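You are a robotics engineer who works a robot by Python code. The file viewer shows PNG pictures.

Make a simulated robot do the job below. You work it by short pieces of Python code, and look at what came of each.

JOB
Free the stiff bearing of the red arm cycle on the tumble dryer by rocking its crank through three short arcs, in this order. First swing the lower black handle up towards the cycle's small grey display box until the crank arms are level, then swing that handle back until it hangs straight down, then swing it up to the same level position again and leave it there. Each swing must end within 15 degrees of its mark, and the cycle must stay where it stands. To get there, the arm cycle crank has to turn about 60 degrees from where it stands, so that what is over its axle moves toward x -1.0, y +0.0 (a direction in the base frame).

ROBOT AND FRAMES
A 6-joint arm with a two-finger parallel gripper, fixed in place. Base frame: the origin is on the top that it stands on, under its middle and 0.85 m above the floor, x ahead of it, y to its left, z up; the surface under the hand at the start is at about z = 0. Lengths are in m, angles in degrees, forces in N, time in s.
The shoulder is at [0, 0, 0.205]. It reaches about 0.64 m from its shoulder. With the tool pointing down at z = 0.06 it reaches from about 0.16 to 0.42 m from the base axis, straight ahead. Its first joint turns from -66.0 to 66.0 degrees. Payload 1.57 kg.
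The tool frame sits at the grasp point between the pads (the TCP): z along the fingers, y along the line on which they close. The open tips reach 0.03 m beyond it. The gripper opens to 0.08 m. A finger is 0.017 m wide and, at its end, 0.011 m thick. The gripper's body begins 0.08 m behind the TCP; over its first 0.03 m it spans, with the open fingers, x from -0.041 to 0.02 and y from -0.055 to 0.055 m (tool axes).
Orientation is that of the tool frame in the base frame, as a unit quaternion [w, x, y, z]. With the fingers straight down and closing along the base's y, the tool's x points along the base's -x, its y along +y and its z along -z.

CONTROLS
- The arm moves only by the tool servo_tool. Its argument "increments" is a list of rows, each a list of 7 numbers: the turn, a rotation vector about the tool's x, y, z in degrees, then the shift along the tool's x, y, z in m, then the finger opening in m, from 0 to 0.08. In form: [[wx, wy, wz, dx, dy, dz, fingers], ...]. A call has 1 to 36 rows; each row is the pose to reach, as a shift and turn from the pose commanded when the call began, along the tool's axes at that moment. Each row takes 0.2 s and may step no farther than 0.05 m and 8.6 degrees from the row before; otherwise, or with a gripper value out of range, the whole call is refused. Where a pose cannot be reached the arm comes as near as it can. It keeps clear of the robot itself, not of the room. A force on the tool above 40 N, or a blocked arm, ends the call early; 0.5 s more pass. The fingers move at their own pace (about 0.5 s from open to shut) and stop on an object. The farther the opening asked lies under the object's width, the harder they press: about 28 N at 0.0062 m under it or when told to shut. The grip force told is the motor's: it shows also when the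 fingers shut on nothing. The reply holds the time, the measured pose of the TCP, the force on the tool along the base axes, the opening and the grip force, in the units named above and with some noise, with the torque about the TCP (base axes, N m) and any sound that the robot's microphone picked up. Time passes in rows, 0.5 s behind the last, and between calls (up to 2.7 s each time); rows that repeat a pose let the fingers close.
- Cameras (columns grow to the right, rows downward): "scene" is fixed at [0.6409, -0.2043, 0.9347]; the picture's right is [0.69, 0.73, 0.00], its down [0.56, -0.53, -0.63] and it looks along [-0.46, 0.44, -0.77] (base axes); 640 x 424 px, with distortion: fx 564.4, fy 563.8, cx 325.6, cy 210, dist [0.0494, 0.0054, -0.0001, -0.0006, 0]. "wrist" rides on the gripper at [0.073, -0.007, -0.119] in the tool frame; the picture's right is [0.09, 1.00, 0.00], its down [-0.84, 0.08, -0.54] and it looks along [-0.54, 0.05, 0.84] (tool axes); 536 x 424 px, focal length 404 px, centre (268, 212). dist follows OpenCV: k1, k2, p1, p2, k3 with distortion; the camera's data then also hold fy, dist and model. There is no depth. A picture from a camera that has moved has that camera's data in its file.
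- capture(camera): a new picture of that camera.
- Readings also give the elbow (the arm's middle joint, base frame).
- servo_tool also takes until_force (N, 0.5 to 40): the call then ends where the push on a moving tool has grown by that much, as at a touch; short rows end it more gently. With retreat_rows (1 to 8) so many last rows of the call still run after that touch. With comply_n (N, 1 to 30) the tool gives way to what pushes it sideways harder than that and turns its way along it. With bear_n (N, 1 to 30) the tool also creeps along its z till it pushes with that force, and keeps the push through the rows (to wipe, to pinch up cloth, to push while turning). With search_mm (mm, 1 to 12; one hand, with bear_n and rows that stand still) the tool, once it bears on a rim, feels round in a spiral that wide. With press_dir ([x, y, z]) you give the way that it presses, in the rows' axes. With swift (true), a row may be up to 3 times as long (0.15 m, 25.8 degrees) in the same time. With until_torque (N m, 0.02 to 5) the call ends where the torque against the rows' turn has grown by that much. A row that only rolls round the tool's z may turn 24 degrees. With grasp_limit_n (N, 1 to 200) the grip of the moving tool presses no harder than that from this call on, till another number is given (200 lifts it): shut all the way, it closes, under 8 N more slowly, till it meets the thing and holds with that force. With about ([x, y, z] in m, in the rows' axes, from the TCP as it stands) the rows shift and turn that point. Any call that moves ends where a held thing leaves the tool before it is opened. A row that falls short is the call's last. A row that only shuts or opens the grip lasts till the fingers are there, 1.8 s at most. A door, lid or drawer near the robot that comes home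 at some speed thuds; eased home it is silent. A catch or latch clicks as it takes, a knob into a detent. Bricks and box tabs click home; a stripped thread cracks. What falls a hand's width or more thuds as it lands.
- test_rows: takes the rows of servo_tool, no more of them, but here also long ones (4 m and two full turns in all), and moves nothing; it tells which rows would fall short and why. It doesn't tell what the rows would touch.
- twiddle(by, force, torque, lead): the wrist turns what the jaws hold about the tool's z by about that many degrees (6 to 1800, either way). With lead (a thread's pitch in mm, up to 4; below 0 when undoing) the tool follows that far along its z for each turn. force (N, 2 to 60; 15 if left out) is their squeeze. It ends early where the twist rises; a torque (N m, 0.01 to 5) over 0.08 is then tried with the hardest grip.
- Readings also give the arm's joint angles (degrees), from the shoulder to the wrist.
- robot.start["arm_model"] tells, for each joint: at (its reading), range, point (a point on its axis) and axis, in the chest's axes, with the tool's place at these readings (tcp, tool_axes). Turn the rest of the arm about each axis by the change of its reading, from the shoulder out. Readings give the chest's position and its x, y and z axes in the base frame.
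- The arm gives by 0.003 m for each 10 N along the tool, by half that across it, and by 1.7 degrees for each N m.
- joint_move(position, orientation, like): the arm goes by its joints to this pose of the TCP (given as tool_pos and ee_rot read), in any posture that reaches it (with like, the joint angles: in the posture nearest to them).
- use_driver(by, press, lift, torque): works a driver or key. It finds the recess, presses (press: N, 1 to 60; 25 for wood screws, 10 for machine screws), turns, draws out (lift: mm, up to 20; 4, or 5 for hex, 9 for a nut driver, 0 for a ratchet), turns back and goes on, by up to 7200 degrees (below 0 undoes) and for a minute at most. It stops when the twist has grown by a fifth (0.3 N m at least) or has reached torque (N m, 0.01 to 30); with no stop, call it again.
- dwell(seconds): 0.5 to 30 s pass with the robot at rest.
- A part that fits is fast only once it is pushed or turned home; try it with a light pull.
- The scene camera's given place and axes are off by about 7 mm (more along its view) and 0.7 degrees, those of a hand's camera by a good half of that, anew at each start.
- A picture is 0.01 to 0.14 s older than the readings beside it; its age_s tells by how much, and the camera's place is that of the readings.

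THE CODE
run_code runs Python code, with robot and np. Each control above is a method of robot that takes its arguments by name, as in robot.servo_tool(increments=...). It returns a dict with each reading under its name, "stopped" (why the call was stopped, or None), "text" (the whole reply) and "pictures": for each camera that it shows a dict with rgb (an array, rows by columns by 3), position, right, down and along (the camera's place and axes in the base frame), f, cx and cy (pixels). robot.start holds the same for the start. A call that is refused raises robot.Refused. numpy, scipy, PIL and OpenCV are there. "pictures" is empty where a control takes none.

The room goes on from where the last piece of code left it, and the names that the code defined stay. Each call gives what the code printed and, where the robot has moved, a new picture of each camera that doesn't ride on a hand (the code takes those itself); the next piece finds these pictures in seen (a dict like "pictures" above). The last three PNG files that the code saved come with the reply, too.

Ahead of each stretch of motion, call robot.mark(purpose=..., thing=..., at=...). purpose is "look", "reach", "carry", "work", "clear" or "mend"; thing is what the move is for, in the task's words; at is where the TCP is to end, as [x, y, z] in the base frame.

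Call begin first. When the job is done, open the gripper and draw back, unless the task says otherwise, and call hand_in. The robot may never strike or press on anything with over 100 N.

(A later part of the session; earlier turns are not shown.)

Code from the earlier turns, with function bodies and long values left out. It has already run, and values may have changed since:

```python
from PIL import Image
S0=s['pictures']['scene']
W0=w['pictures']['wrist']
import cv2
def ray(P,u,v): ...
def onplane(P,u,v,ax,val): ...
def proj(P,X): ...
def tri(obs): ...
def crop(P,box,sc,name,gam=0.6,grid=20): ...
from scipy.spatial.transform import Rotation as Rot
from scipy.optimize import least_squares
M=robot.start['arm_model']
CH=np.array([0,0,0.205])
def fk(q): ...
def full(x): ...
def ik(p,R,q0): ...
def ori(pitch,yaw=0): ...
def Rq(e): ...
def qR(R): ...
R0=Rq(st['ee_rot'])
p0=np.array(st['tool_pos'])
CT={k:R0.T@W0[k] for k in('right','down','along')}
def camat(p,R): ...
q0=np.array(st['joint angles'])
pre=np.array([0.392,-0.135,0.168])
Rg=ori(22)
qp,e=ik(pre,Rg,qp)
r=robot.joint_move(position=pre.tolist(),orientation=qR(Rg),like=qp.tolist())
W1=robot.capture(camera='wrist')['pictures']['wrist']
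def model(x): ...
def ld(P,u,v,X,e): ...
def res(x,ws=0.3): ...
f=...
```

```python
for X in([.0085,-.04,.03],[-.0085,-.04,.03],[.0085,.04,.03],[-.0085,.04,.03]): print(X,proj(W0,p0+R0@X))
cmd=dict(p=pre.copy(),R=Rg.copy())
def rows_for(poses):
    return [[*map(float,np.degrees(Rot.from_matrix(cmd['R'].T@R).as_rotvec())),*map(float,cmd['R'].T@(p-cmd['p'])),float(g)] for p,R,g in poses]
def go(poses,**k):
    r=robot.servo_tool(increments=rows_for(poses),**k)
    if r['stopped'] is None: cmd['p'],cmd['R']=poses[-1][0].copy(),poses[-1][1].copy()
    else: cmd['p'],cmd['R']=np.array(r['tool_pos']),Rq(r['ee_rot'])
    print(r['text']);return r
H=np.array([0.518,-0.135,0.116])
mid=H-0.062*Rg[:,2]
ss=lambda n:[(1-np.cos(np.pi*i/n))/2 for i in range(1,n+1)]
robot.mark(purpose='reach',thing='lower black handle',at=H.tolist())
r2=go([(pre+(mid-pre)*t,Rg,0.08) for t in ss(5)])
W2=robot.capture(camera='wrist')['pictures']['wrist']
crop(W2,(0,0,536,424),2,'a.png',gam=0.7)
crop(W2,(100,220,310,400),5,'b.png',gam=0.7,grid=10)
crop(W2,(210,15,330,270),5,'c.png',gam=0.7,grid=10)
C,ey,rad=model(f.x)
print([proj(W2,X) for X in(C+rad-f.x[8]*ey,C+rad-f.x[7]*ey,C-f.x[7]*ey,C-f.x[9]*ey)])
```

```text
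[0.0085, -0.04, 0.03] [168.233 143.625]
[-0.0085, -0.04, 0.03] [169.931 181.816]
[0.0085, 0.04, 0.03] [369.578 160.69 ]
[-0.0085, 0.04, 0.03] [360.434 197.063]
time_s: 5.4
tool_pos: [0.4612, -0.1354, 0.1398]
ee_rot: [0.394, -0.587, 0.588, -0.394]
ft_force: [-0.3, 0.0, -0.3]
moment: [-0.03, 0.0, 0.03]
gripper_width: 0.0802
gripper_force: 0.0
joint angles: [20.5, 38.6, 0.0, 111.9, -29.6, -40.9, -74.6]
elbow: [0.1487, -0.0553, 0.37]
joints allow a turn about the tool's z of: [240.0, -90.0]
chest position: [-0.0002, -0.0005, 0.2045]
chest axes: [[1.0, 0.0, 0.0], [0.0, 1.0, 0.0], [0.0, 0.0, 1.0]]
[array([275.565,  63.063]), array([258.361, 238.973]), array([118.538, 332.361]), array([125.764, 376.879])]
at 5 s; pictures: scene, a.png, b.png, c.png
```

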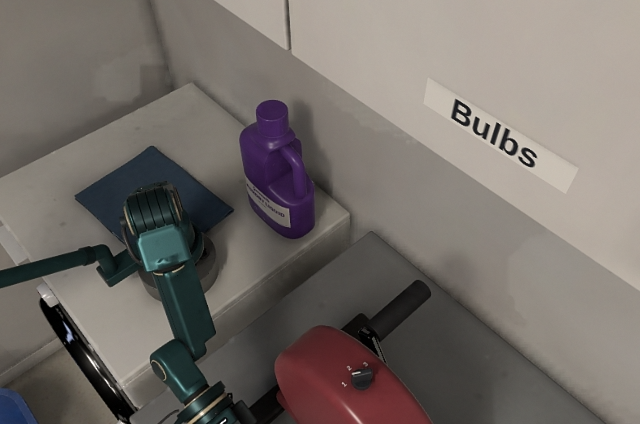

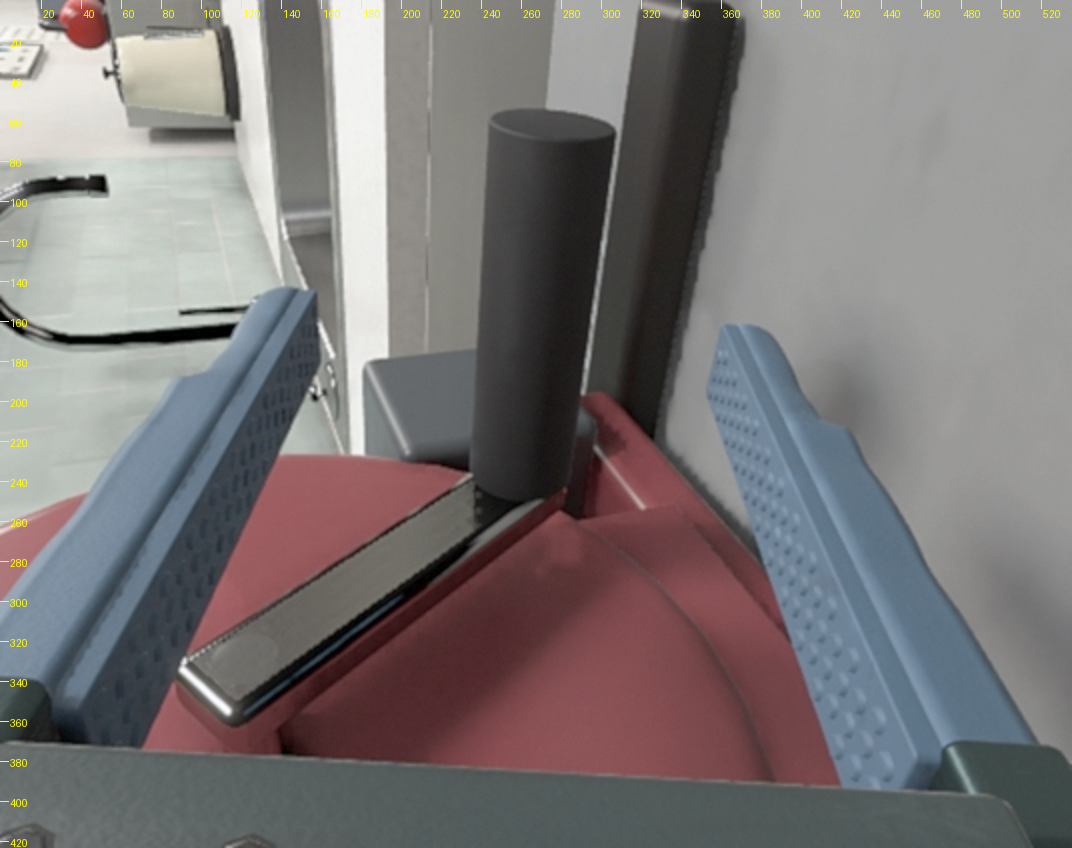

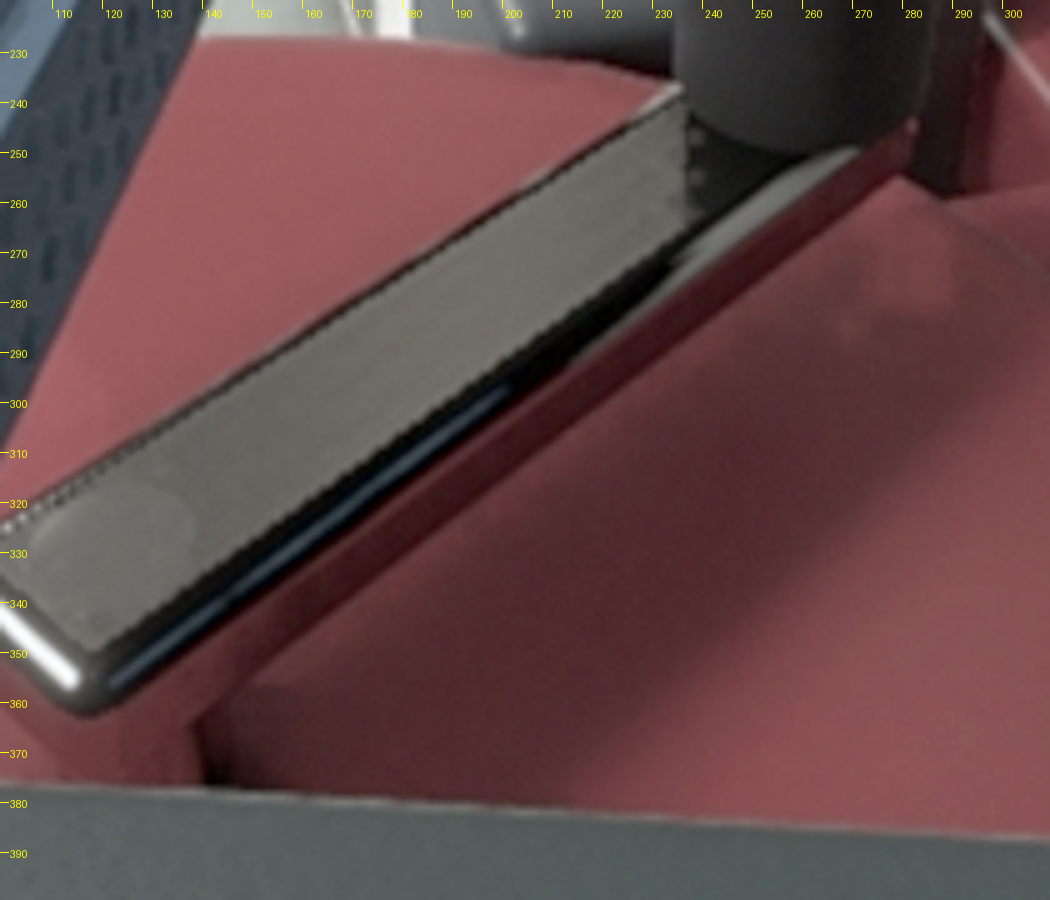

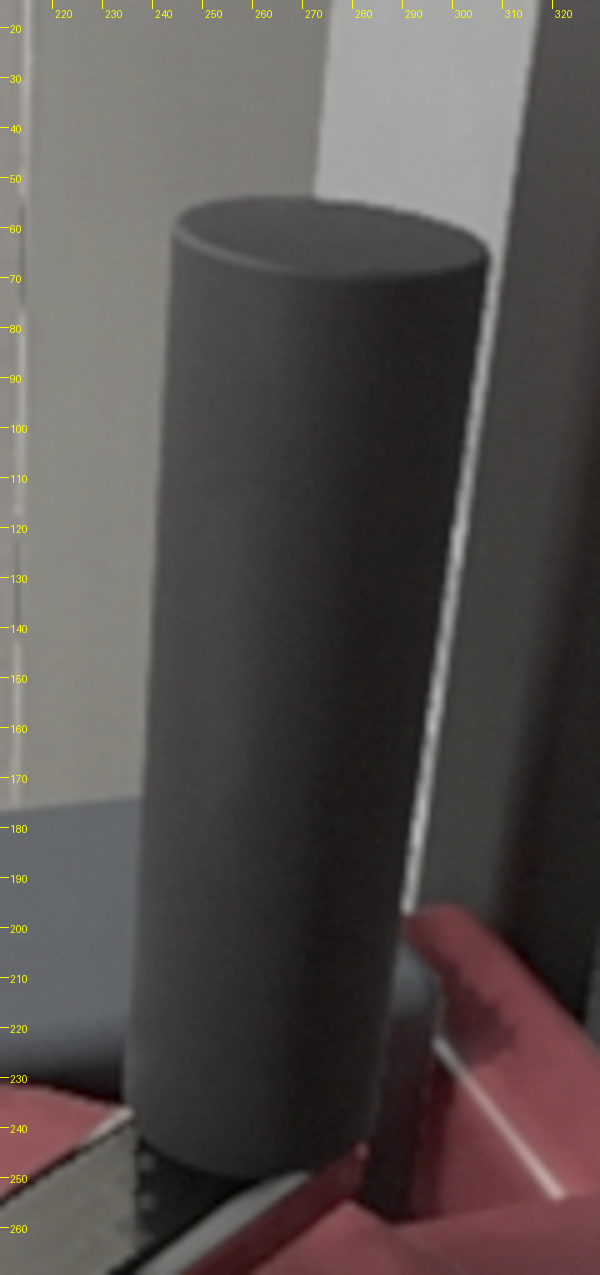

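```python
def adj(P,c):
    B=np.c_[P['right'],P['down'],P['along']];Bt=np.c_[CT['right'],CT['down'],CT['along']];R=B@np.linalg.inv(Bt)
    B2=R@Rot.from_rotvec(np.radians(c[3:])).as_matrix()@Bt
    Q=dict(P);Q.update(position=P['position']+R@c[:3],right=B2[:,0],down=B2[:,1],along=B2[:,2]);return Q
def res2(xx):
    x=xx[:10];c=xx[10:16];ws=0.08
    A0,A1,A2=adj(W0,c),adj(W1,c),adj(W2,c)
    ax,az,yc,yaw,Rr,th,rh,a,b,hw=x;C,ey,rad=model(x);o=[]
    o+=list(proj(A1,C+rad-b*ey)-[272.7,34.6]);o+=list(proj(A1,C+rad-a*ey)-[260.5,177.3])
    o+=list(proj(A1,C-hw*ey)-[162,269.5]);o+=list(.5*(proj(A1,C-a*ey)-[160,231.5]))
    o+=list(proj(A2,C+rad-b*ey)-[275.8,62]);o+=list(.5*(proj(A2,C+rad-a*ey)-[259.5,236]));o+=list(.5*(proj(A2,C-a*ey)-[121.5,329]))
    for P,u,v in((A1,248.7,34),(A1,241,174),(A1,296.5,37.5),(A1,282,158),(A0,126,365.3),(A0,212,370.2),(A2,243.8,62),(A2,234.2,230),(A2,307.6,67),(A2,289.6,196)):
        o.append((ld(P,u,v,C+rad,ey)-rh)*1200)
    oo,d=ray(A0,170,368);n=np.cross(ey,d);n/=np.linalg.norm(n);n*=-np.sign(n[2])
    o.append(proj(A0,C+rad-b*ey+n*rh)[0]-125.7);o.append(proj(A0,C+rad-a*ey+n*rh)[0]-213)
    o.append(proj(A0,C+rad-hw*ey)[0]-238.3)
    for u,v in((366,322.5),(414,280.2),(380,340),(429.5,296)): o.append((ld(S0,u,v,C-rad,ey)-rh)*700*ws)
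    o+=list(ws*(proj(S0,C-rad+b*ey)-[422,288]));o+=list(ws*(proj(S0,C-rad+a*ey)-[373,331]))
    m=(proj(A0,p0+R0@[.0085,-.04,.03])+proj(A0,p0+R0@[.0085,.04,.03]))/2-[(158.3+361.7)/2,(145.5+162.5)/2]
    o+=[m[0],m[1]*.3]
    o+=list(c[:3]/.003);o+=list(c[3:]/.3)
    return np.array(o)
f2=least_squares(res2,np.r_[f.x,np.zeros(6)],x_scale=[.01,.01,.01,1,.01,1,.01,.01,.01,.01,.01,.01,.01,1,1,1])
print(f2.x.round(4).tolist());print(f2.fun.round(1));print(np.sqrt(np.diag(np.linalg.inv(f2.jac.T@f2.jac))).round(4).tolist())
C,ey,rad=model(f2.x[:10]);print((C+rad-.135*ey).round(4).tolist(),(C-.135*ey).round(4).tolist())
```

```text
[0.4793, 0.1901, 0.0016, -0.3046, 0.0935, 29.9111, 0.0145, 0.0718, 0.17, 0.0421, 0.001, 0.0028, -0.0001, -0.2709, -0.0913, 0.0736]
[ 0.5  0.  -0.2  0.3  0.2  0.1 -0.2 -0.5 -0.2  0.  -0.4 -0.2 -0.1  0.1  0.4 -0.2 -0.3 -0.4  0.2 -0.  -0.1 -0.   0.2  0.3 -0.   0.1 -0.1 -0.1 -0.1
  0.1  0.1 -0.  -0.2 -0.1 -0.   0.1 -0.3  0.3  0.9 -0.  -0.9 -0.3  0.2]
[0.0018, 0.001, 0.0065, 0.7228, 0.0018, 0.7243, 0.0004, 0.0065, 0.0065, 0.0066, 0.0015, 0.0007, 0.0019, 0.203, 0.1935, 0.2448]
[0.5252, -0.1337, 0.1091] [0.4786, -0.1334, 0.1901]
at 5 s; pictures: none, as the robot has not moved
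```

```python
cc=f2.x[10:16];AX=np.array([0.4786,-0.135,0.1901]);RR=0.0935
def arc(th): return AX+RR*np.array([np.sin(np.radians(th)),0,-np.cos(np.radians(th))])
H=arc(30)
robot.mark(purpose='reach',thing='lower black handle',at=H.tolist())
a=cmd['p'].copy()
r3=go([(a+(H-a)*t,Rg,0.08-0.032*t) for t in ss(6)]+[(H,Rg,0.018)])
W3=robot.capture(camera='wrist')['pictures']['wrist']
crop(W3,(0,0,536,424),2,'a.png',gam=0.7)
```

```text
time_s: 7.5
tool_pos: [0.5256, -0.1349, 0.109]
ee_rot: [-0.394, 0.587, -0.587, 0.395]
ft_force: [1.5, -0.5, -0.2]
moment: [0.0, 0.11, 0.05]
gripper_width: 0.0295
gripper_force: 27.9
joint angles: [16.7, 55.1, 0.0, 87.1, -29.4, -32.7, -71.1]
elbow: [0.1927, -0.0573, 0.313]
joints allow a turn about the tool's z of: [240.0, -100.0]
chest position: [-0.0002, -0.0005, 0.2045]
chest axes: [[1.0, 0.0, 0.0], [0.0, 1.0, 0.0], [0.0, 0.0, 1.0]]
at 8 s; pictures: scene, a.png
```

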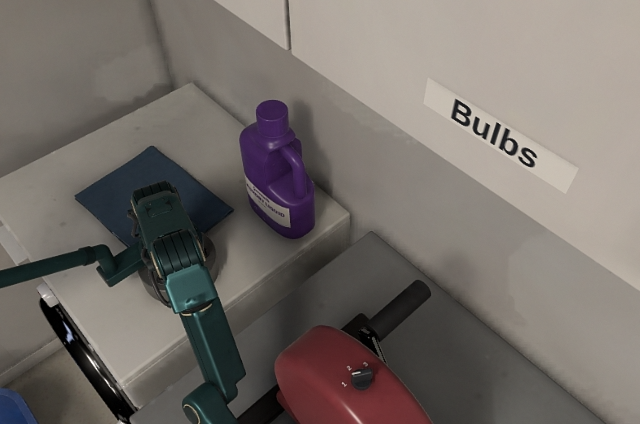

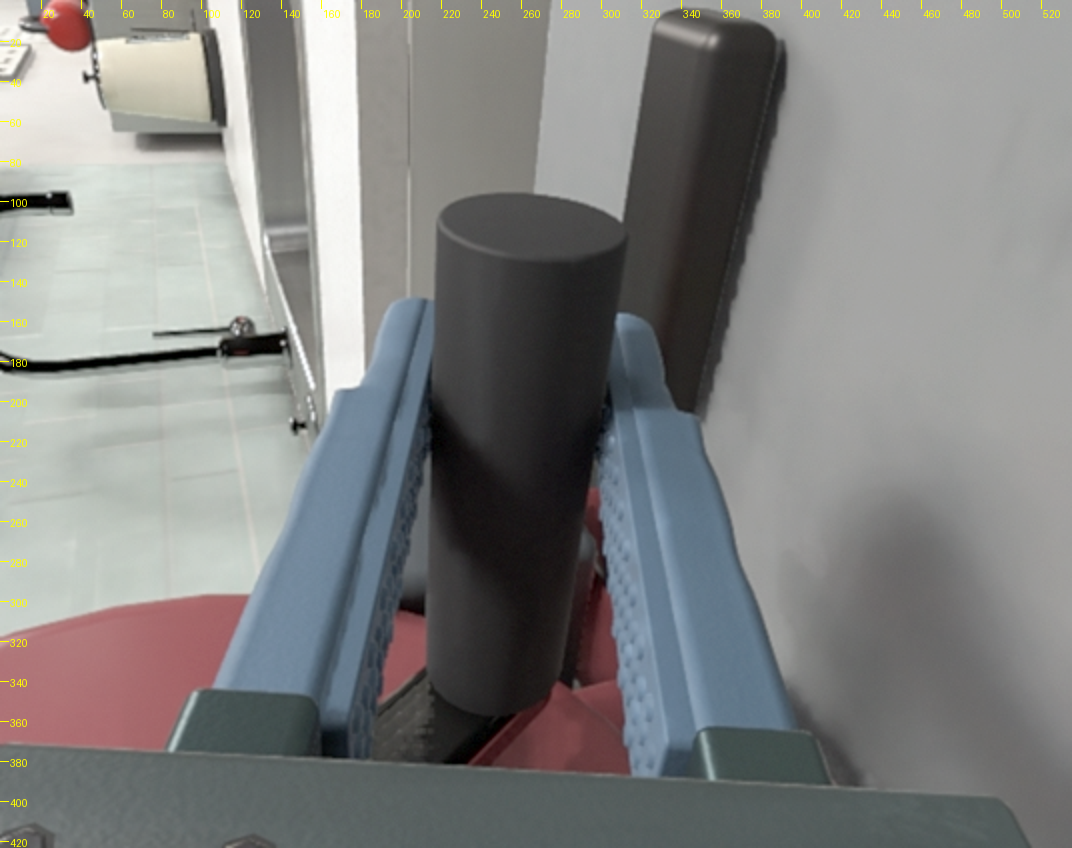

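```python
def linkT(q,n):
    R=np.eye(3);t=np.zeros(3)
    for i in range(n+1):
        a=np.array(M['axis'][i]);p=np.array(M['point'][i])
        if np.linalg.norm(a)<.5: continue
        Ri=Rot.from_rotvec(a/np.linalg.norm(a)*np.radians(q[i]-M['at'][i])).as_matrix()
        t=R@(p-Ri@p)+t;R=R@Ri
    return R,t+CH
e1=np.array(M['axis'][4]);e2=np.array(M['axis'][5]);e3=np.cross(e1,e2);o4=np.array(M['point'][4])
def box(q,pts):
    R,t=linkT(q,4);return np.array([R@(o4+a*e1+b*e2+c*e3)+t for a,b,c in pts])
cor=[(a,b,c) for a in(0.0,0.16) for b in(-0.01,0.03) for c in(-.032,.032)]
S3=seen['scene']
for nm,P,q,bx in(('a.png',S0,q0,(80,60,240,220)),('b.png',S3,r3['joint angles'],(150,250,330,424))):
    im=np.array(Image.fromarray((255*(P['rgb']/255.)**.6).astype(np.uint8)).crop(bx).resize(((bx[2]-bx[0])*5,(bx[3]-bx[1])*5),Image.BICUBIC))
    uv=[((proj(P,X)-bx[:2]+.5)*5).astype(int) for X in box(q,cor)]
    for i in range(8):
        for j in range(i):
            if bin(i^j).count('1')==1: cv2.line(im,tuple(map(int,uv[i])),tuple(map(int,uv[j])),(255,255,0),1)
    Image.fromarray(im).save(nm)
def pit(th): return np.interp(th,[0,30,90],[30,22,6])
side=[(a,0.03,c) for a in np.linspace(0,.16,17) for c in np.linspace(-.032,.032,5)]
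q=np.array(r3['joint angles'])
for th in (0,15,30,45,60,75,90):
    q,e=ik(arc(th),ori(pit(th)),q);B=box(q,side)
    dr=np.maximum(np.hypot(B[:,0]-AX[0],B[:,2]-AX[2])-0.13,0);dy=np.maximum(-0.044-B[:,1],0)
    print(th,q.round(0),round(e,2),np.hypot(dr,dy).min().round(3))
def swing(a,b,n,g=0.018): return [(arc(a+(b-a)*t),ori(pit(a+(b-a)*t)),g) for t in ss(n)]
print(robot.test_rows(increments=rows_for(swing(30,90,12)+swing(90,0,16)))['text'])
```

```text
0 [ 19.  47.   0. 102. -33. -31. -71.] 0.0 0.033
15 [ 18.  51.   0.  94. -30. -32. -71.] 0.0 0.022
30 [ 17.  55.   0.  87. -29. -33. -71.] 0.0 0.016
45 [ 16.  58.   0.  80. -29. -33. -70.] 0.0 0.013
60 [ 16.  60.   0.  75. -28. -33. -69.] 0.0 0.01
75 [ 15.  60.   0.  71. -28. -34. -69.] 0.0 0.009
90 [ 15.  59.   0.  70. -26. -36. -70.] 0.0 0.01
every row is in reach
at 8 s; pictures: scene, a.png, b.png
```

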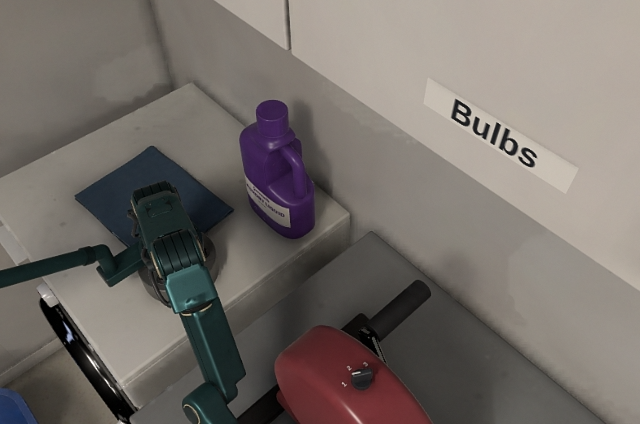

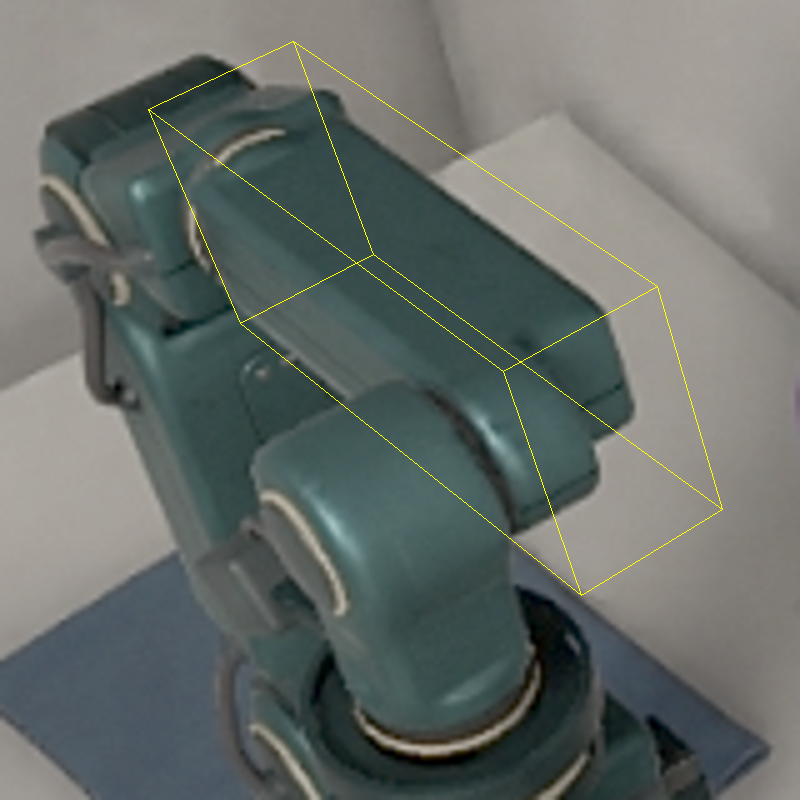

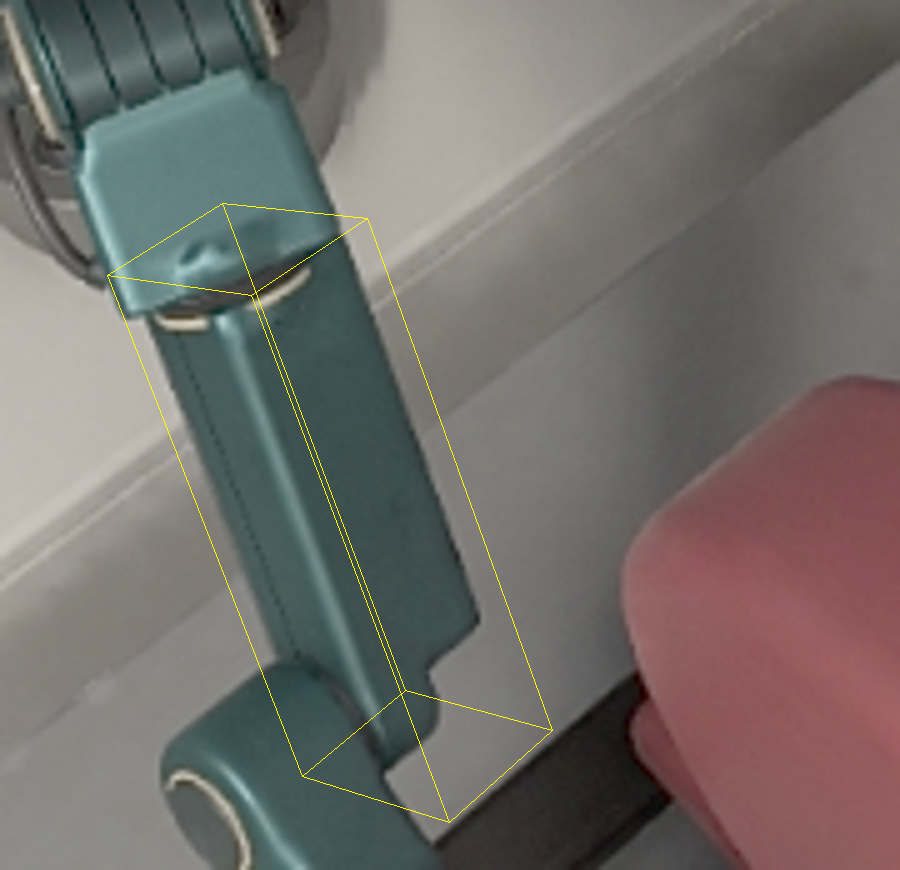

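```python
robot.mark(purpose='work',thing='lower black handle',at=arc(90).tolist())
r4=go(swing(30,90,14),until_force=22)
W4=robot.capture(camera='wrist')['pictures']['wrist']
crop(W4,(0,0,536,424),2,'a.png',gam=0.7)
```

```text
time_s: 12.4
tool_pos: [0.5714, -0.136, 0.1895]
ee_rot: [-0.476, 0.524, -0.523, 0.475]
ft_force: [-0.5, 1.3, -5.1]
moment: [0.0, -0.23, -0.01]
gripper_width: 0.0295
gripper_force: 28.0
joint angles: [15.2, 59.1, 0.0, 70.3, -26.1, -36.6, -70.0]
elbow: [0.2009, -0.0551, 0.3019]
joints allow a turn about the tool's z of: [240.0, -100.0]
chest position: [-0.0002, -0.0005, 0.2045]
chest axes: [[1.0, 0.0, -0.0001], [0.0, 1.0, 0.0], [0.0001, 0.0, 1.0]]
at 12 s; pictures: scene, a.png
```

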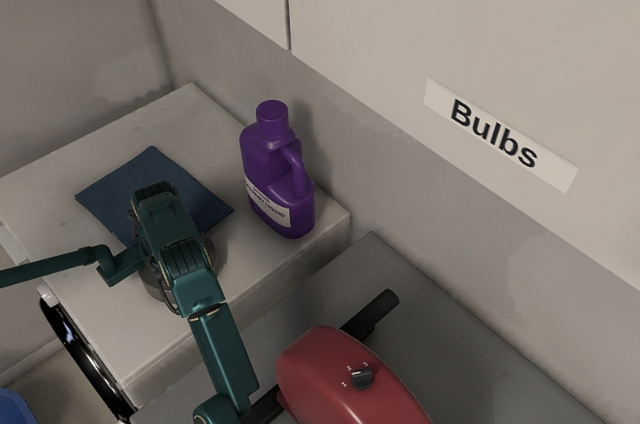

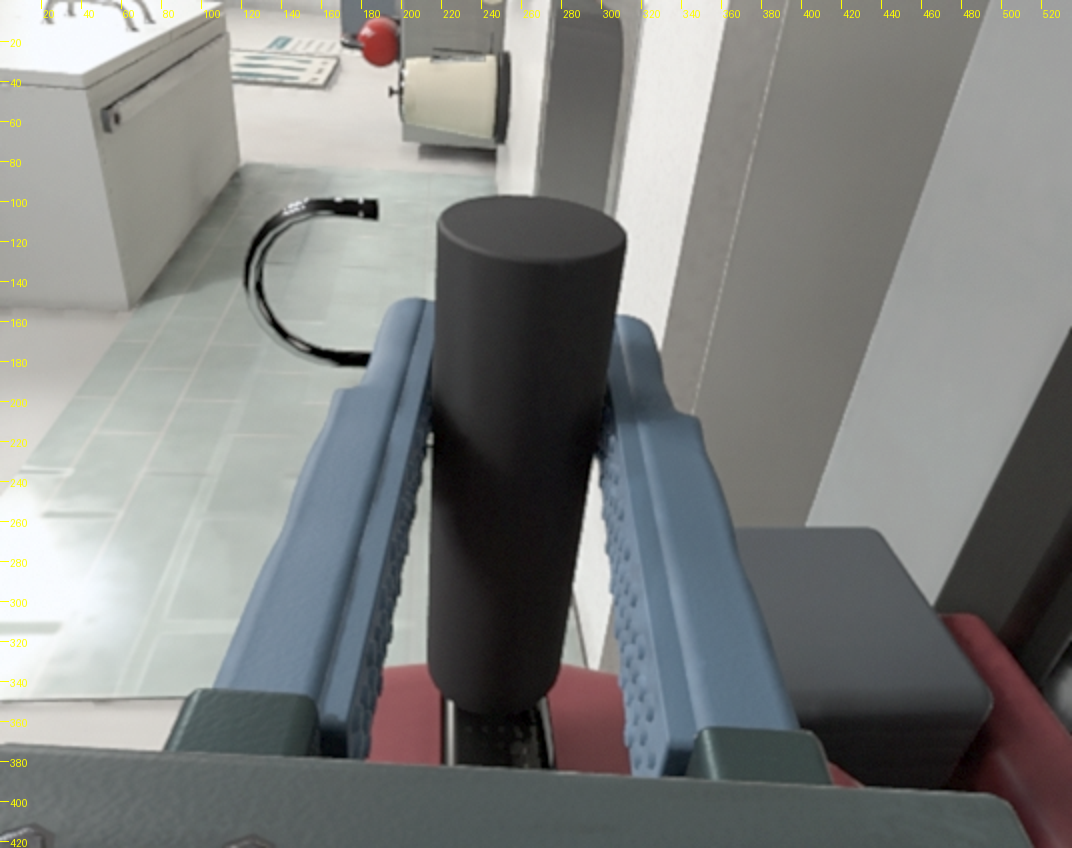

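```python
S4=seen['scene']
for th in (0,30,80,90,100):
    x=f2.x[:10].copy();x[5]=th;C,ey,rad=model(x);print(th,proj(S4,C-rad+x[8]*ey))
robot.mark(purpose='work',thing='lower black handle',at=arc(0).tolist())
r5=go(swing(90,0,20),until_force=25)
W5=robot.capture(camera='wrist')['pictures']['wrist']
crop(W5,(0,0,536,424),2,'a.png',gam=0.7)
crop(S4,(260,260,460,424),4,'b.png')
```

```text
0 [449.903 303.313]
30 [421.34  285.899]
80 [392.49  289.769]
90 [390.824 294.793]
100 [390.57  300.851]
time_s: 19.2
tool_pos: [0.48, -0.134, 0.1008]
ee_rot: [0.356, -0.611, 0.611, -0.357]
ft_force: [2.8, 0.1, 3.5]
moment: [0.06, 0.11, -0.11]
gripper_width: 0.0295
gripper_force: 28.1
joint angles: [18.6, 46.1, 0.0, 101.5, -32.6, -31.0, -70.7]
elbow: [0.1696, -0.0553, 0.3479]
joints allow a turn about the tool's z of: [240.0, -100.0]
chest position: [-0.0002, -0.0005, 0.2045]
chest axes: [[1.0, 0.0, 0.0], [0.0, 1.0, 0.0], [0.0, 0.0, 1.0]]
at 19 s; pictures: scene, a.png, b.png
```

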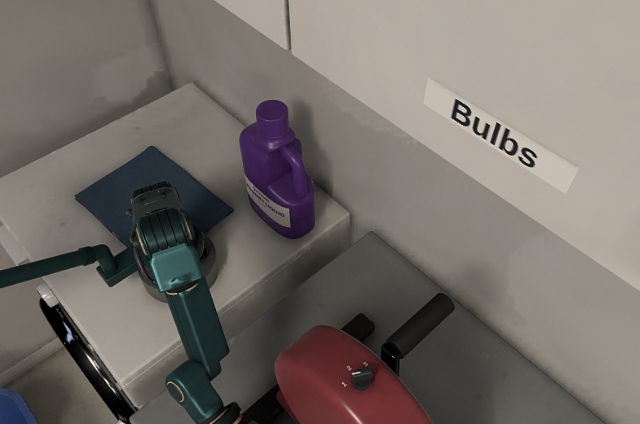

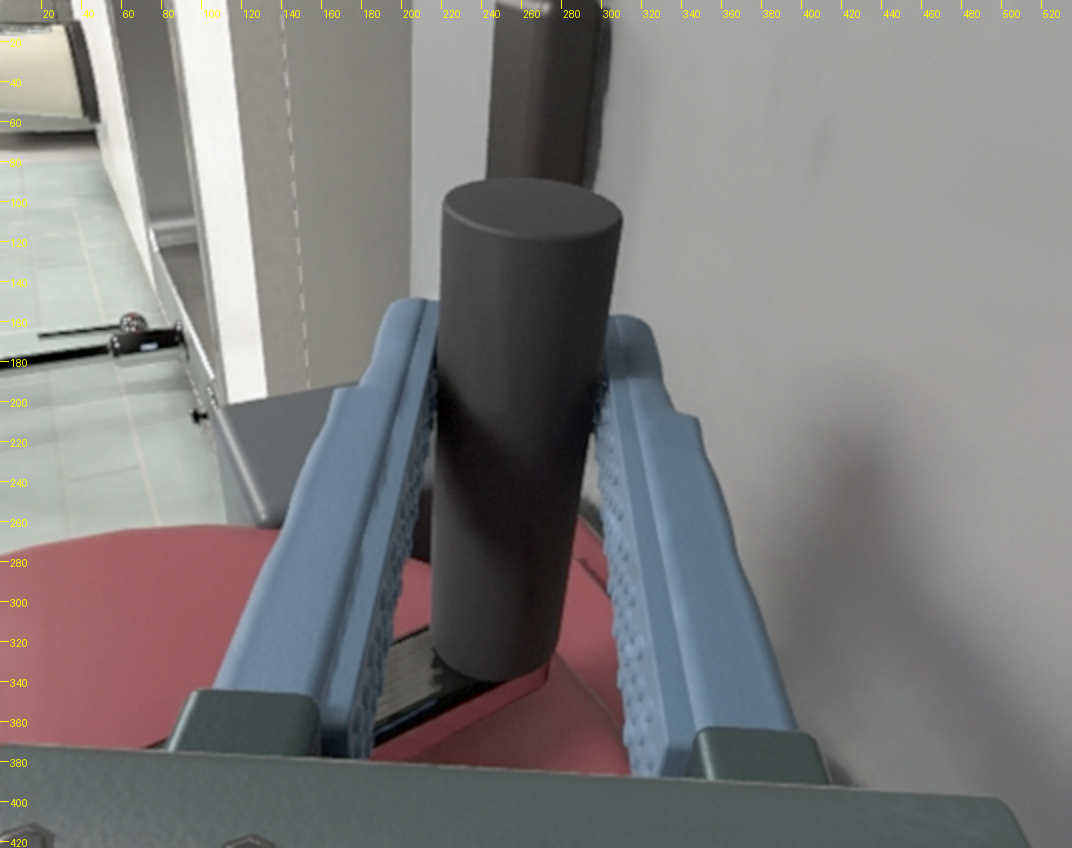

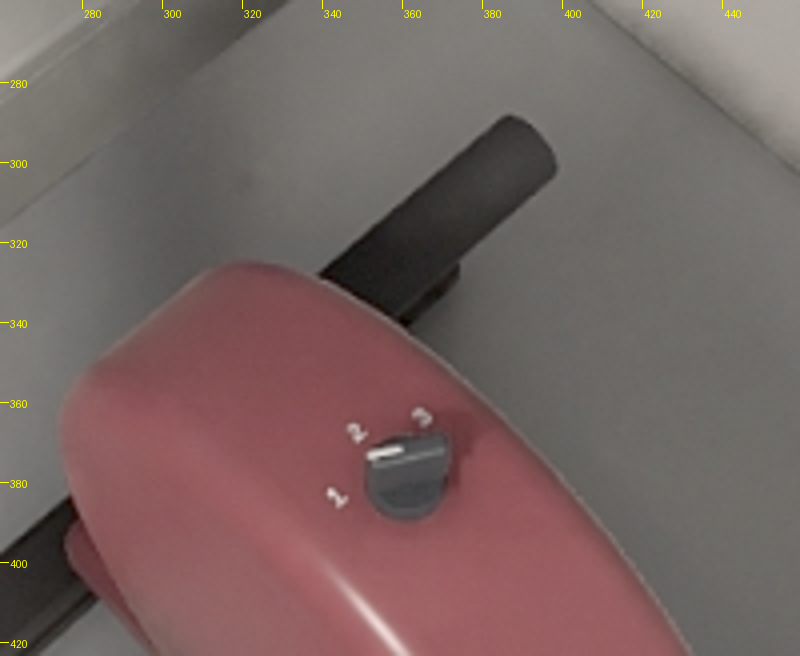

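```python
S5=seen['scene']
crop(S5,(260,260,480,424),5,'b.png',grid=10)
for th in (0,3,6,9,12):
    x=f2.x[:10].copy();x[5]=th;C,ey,rad=model(x);print(th,proj(S4,C-rad+x[8]*ey)+[.7,2])
for W,r_,uv in((W3,r3,(265.5,112.5)),(W4,r4,(265.5,113.5)),(W5,r5,(265.8,103.5))):
    X=onplane(adj(W,cc),*uv,1,-0.1686);R_=Rq(r_['ee_rot'])
    print(X.round(4).tolist(),'in tool',R_.T@(X-r_['tool_pos']),'angle',np.degrees(np.arctan2(X[0]-AX[0],AX[2]-X[2])),'R',np.hypot(X[0]-AX[0],AX[2]-X[2]))
print(r5['stopped'],cmd['p'],np.degrees(Rot.from_matrix(Rq(r5['ee_rot'])@cmd['R'].T).as_rotvec()))
```

```text
0 [450.603 305.313]
3 [447.643 302.96 ]
6 [444.68  300.729]
9 [441.725 298.626]
12 [438.787 296.658]
[0.5288, -0.1686, 0.1068] in tool [0.034 0.001 0.004] angle 31.10157662962937 R 0.09727094271528466
[0.5732, -0.1686, 0.1898] in tool [ 0.033 -0.     0.002] angle 89.80168096780305 R 0.09459233594261868
[0.4886, -0.1686, 0.095] in tool [0.035 0.001 0.01 ] angle 6.011941094919535 R 0.0956240614453967
None [ 0.479 -0.135  0.097] [-0.07  -0.525 -0.04 ]
at 19 s; pictures: b.png
```

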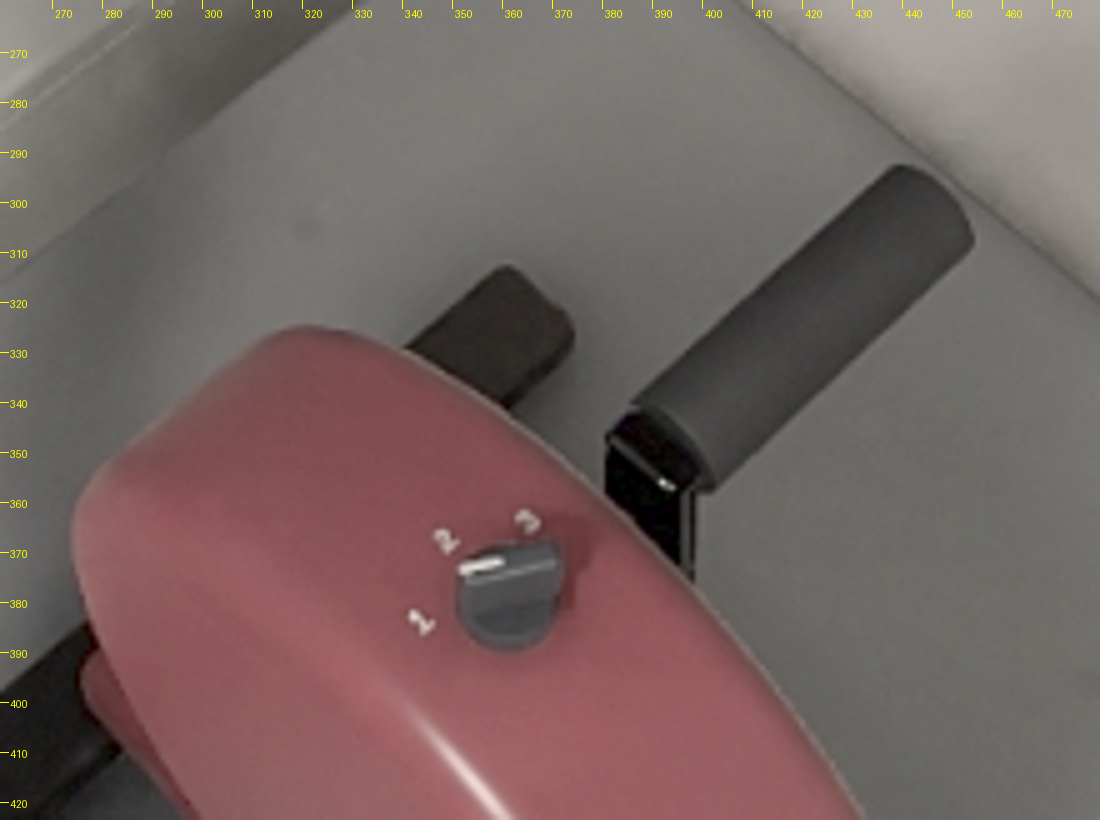

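```python
def pose3(t):
    th=5+(91.5-5)*t;R=ori(29.6+(6-29.6)*t);return arc(th)-(0.008-0.0035*t)*R[:,2],R,0.018
cmd['p'],cmd['R']=pose3(0)[:2]
robot.mark(purpose='work',thing='lower black handle',at=pose3(1)[0].tolist())
r6=go([pose3(t) for t in ss(20)],until_force=25)
W6=robot.capture(camera='wrist')['pictures']['wrist']
crop(W6,(0,0,536,424),2,'a.png',gam=0.7)
S6=robot.capture(camera='scene')['pictures']['scene']
crop(S6,(260,260,460,424),4,'b.png')
```

```text
time_s: 25.8
tool_pos: [0.5684, -0.1352, 0.1888]
ee_rot: [0.472, -0.526, 0.527, -0.472]
ft_force: [2.7, 2.2, -4.9]
moment: [-0.03, -0.2, 0.02]
gripper_width: 0.0296
gripper_force: 28.0
joint angles: [15.3, 57.9, 0.0, 72.5, -25.7, -36.8, -70.6]
elbow: [0.1976, -0.0541, 0.3073]
joints allow a turn about the tool's z of: [240.0, -100.0]
chest position: [-0.0002, -0.0005, 0.2045]
chest axes: [[1.0, 0.0, -0.0001], [0.0, 1.0, 0.0], [0.0001, 0.0, 1.0]]
at 26 s; pictures: scene, a.png, b.png
```

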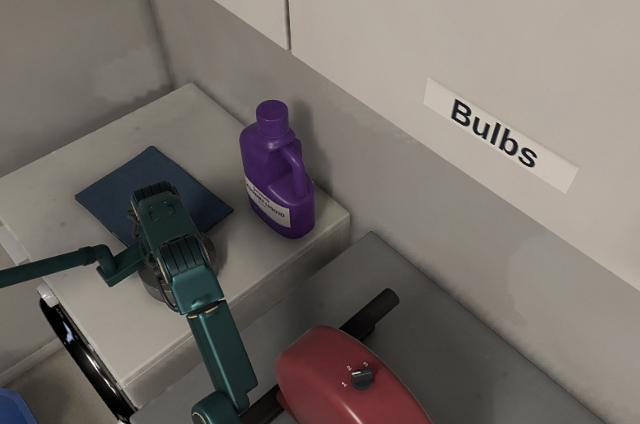

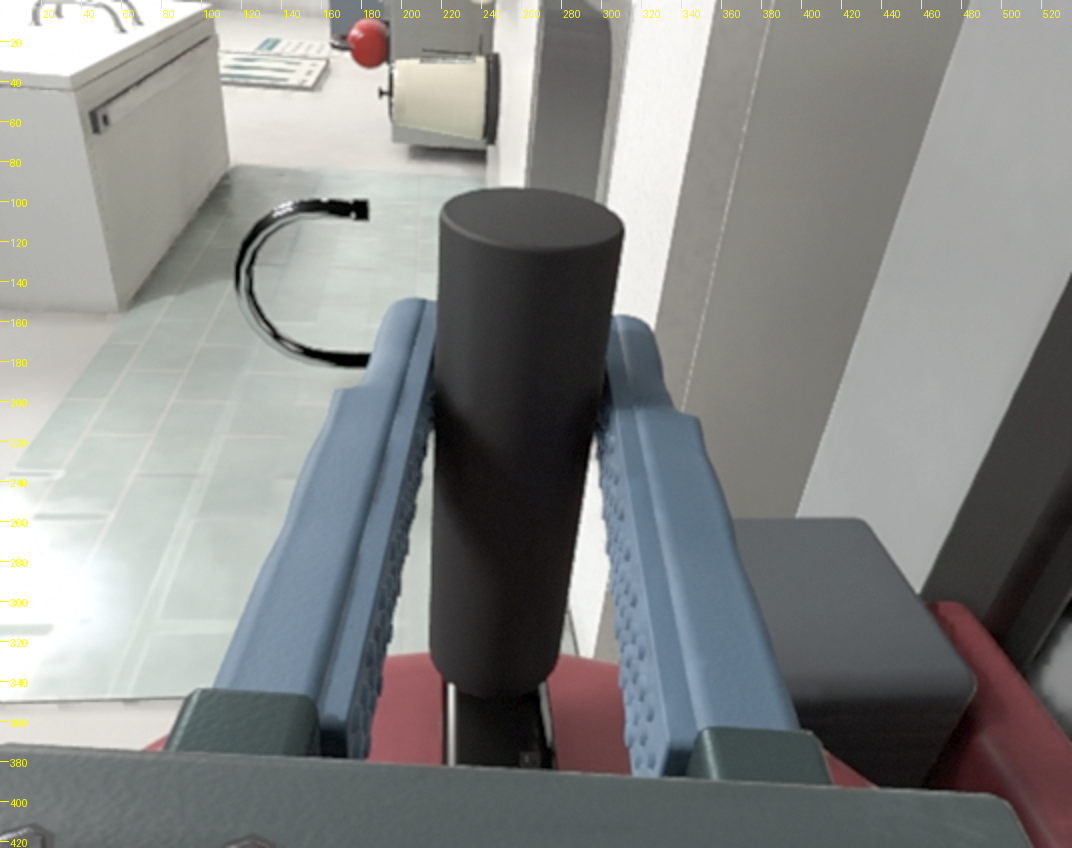

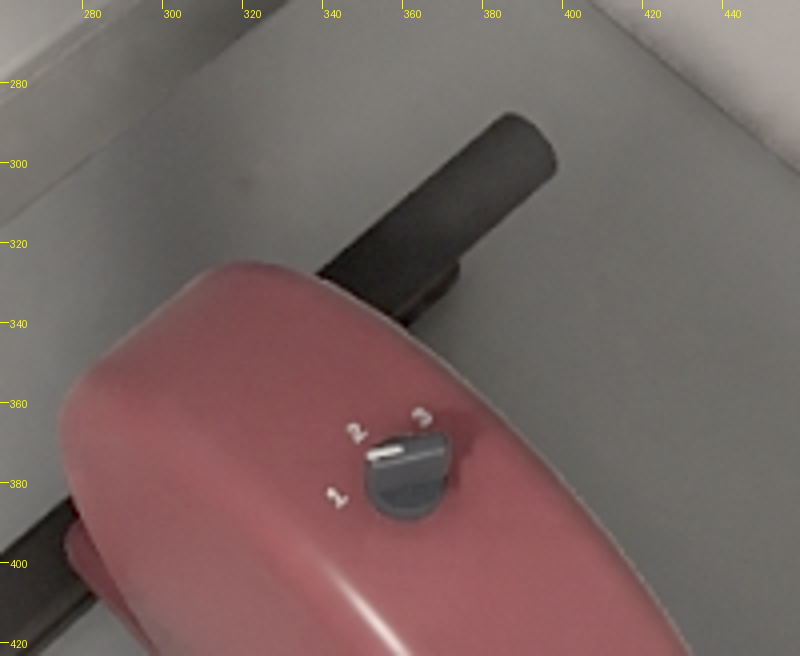

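```python
a=cmd['p'].copy();Rr_=cmd['R'].copy()
ps=[(a,Rr_,0.06)]+[(a-0.155*t*Rr_[:,2]+np.array([0,-0.02,0.01])*t*t,Rr_,0.08) for t in ss(9)]
tr=robot.test_rows(increments=rows_for(ps))['text'];print(tr)
if 'every row is in reach' in tr:
    robot.mark(purpose='clear',thing='lower black handle',at=ps[-1][0].tolist())
    r7=go(ps)
    W7=robot.capture(camera='wrist')['pictures']['wrist']
    crop(W7,(0,0,536,424),2,'a.png',gam=0.7)
    S7=robot.capture(camera='scene')['pictures']['scene']
    crop(S7,(260,260,460,424),4,'b.png')
    for th in(85,90,95):
        x=f2.x[:10].copy();x[5]=th;C,ey,rad=model(x);print(th,proj(adj(W7,cc),C+rad-x[8]*ey),proj(adj(W7,cc),C-x[7]*ey))
```

```text
every row is in reach
time_s: 28.6
tool_pos: [0.412, -0.154, 0.2168]
ee_rot: [-0.47, 0.527, -0.527, 0.473]
ft_force: [1.1, 0.3, 0.3]
moment: [-0.04, 0.01, -0.03]
gripper_width: 0.0797
gripper_force: 0.1
joint angles: [29.9, 27.8, 0.0, 127.0, -34.0, -62.1, -76.2]
elbow: [0.111, -0.0632, 0.3946]
joints allow a turn about the tool's z of: [240.0, -90.0]
chest position: [-0.0002, -0.0005, 0.2045]
chest axes: [[1.0, 0.0, 0.0], [0.0, 1.0, 0.0], [0.0, 0.0, 1.0]]
85 [285.589  62.406] [276.607 267.204]
90 [273.456  61.433] [276.607 267.204]
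95 [261.35   60.714] [276.607 267.204]
at 29 s; pictures: scene, a.png, b.png
```

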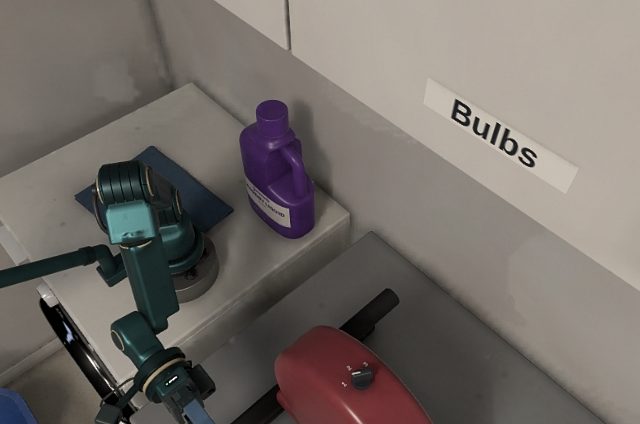

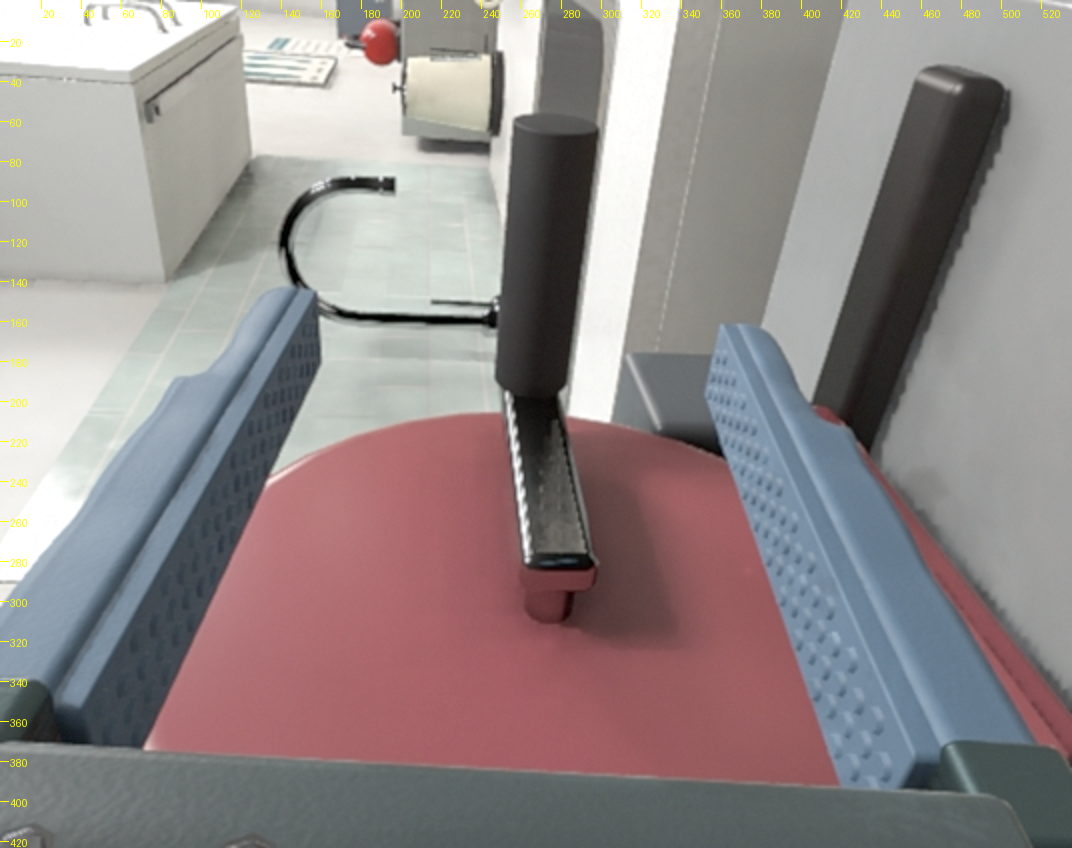

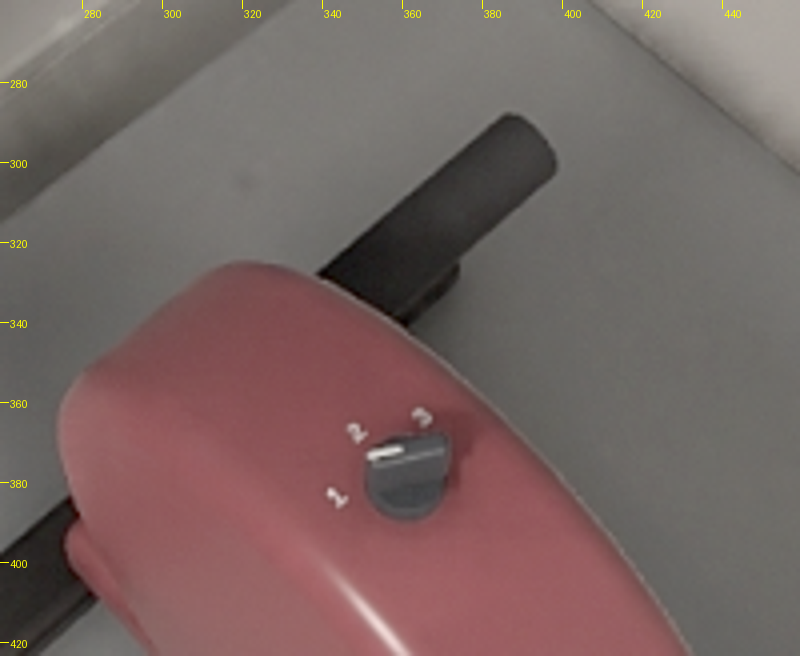

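Request:
hand_in()

```text
Handed in.
```

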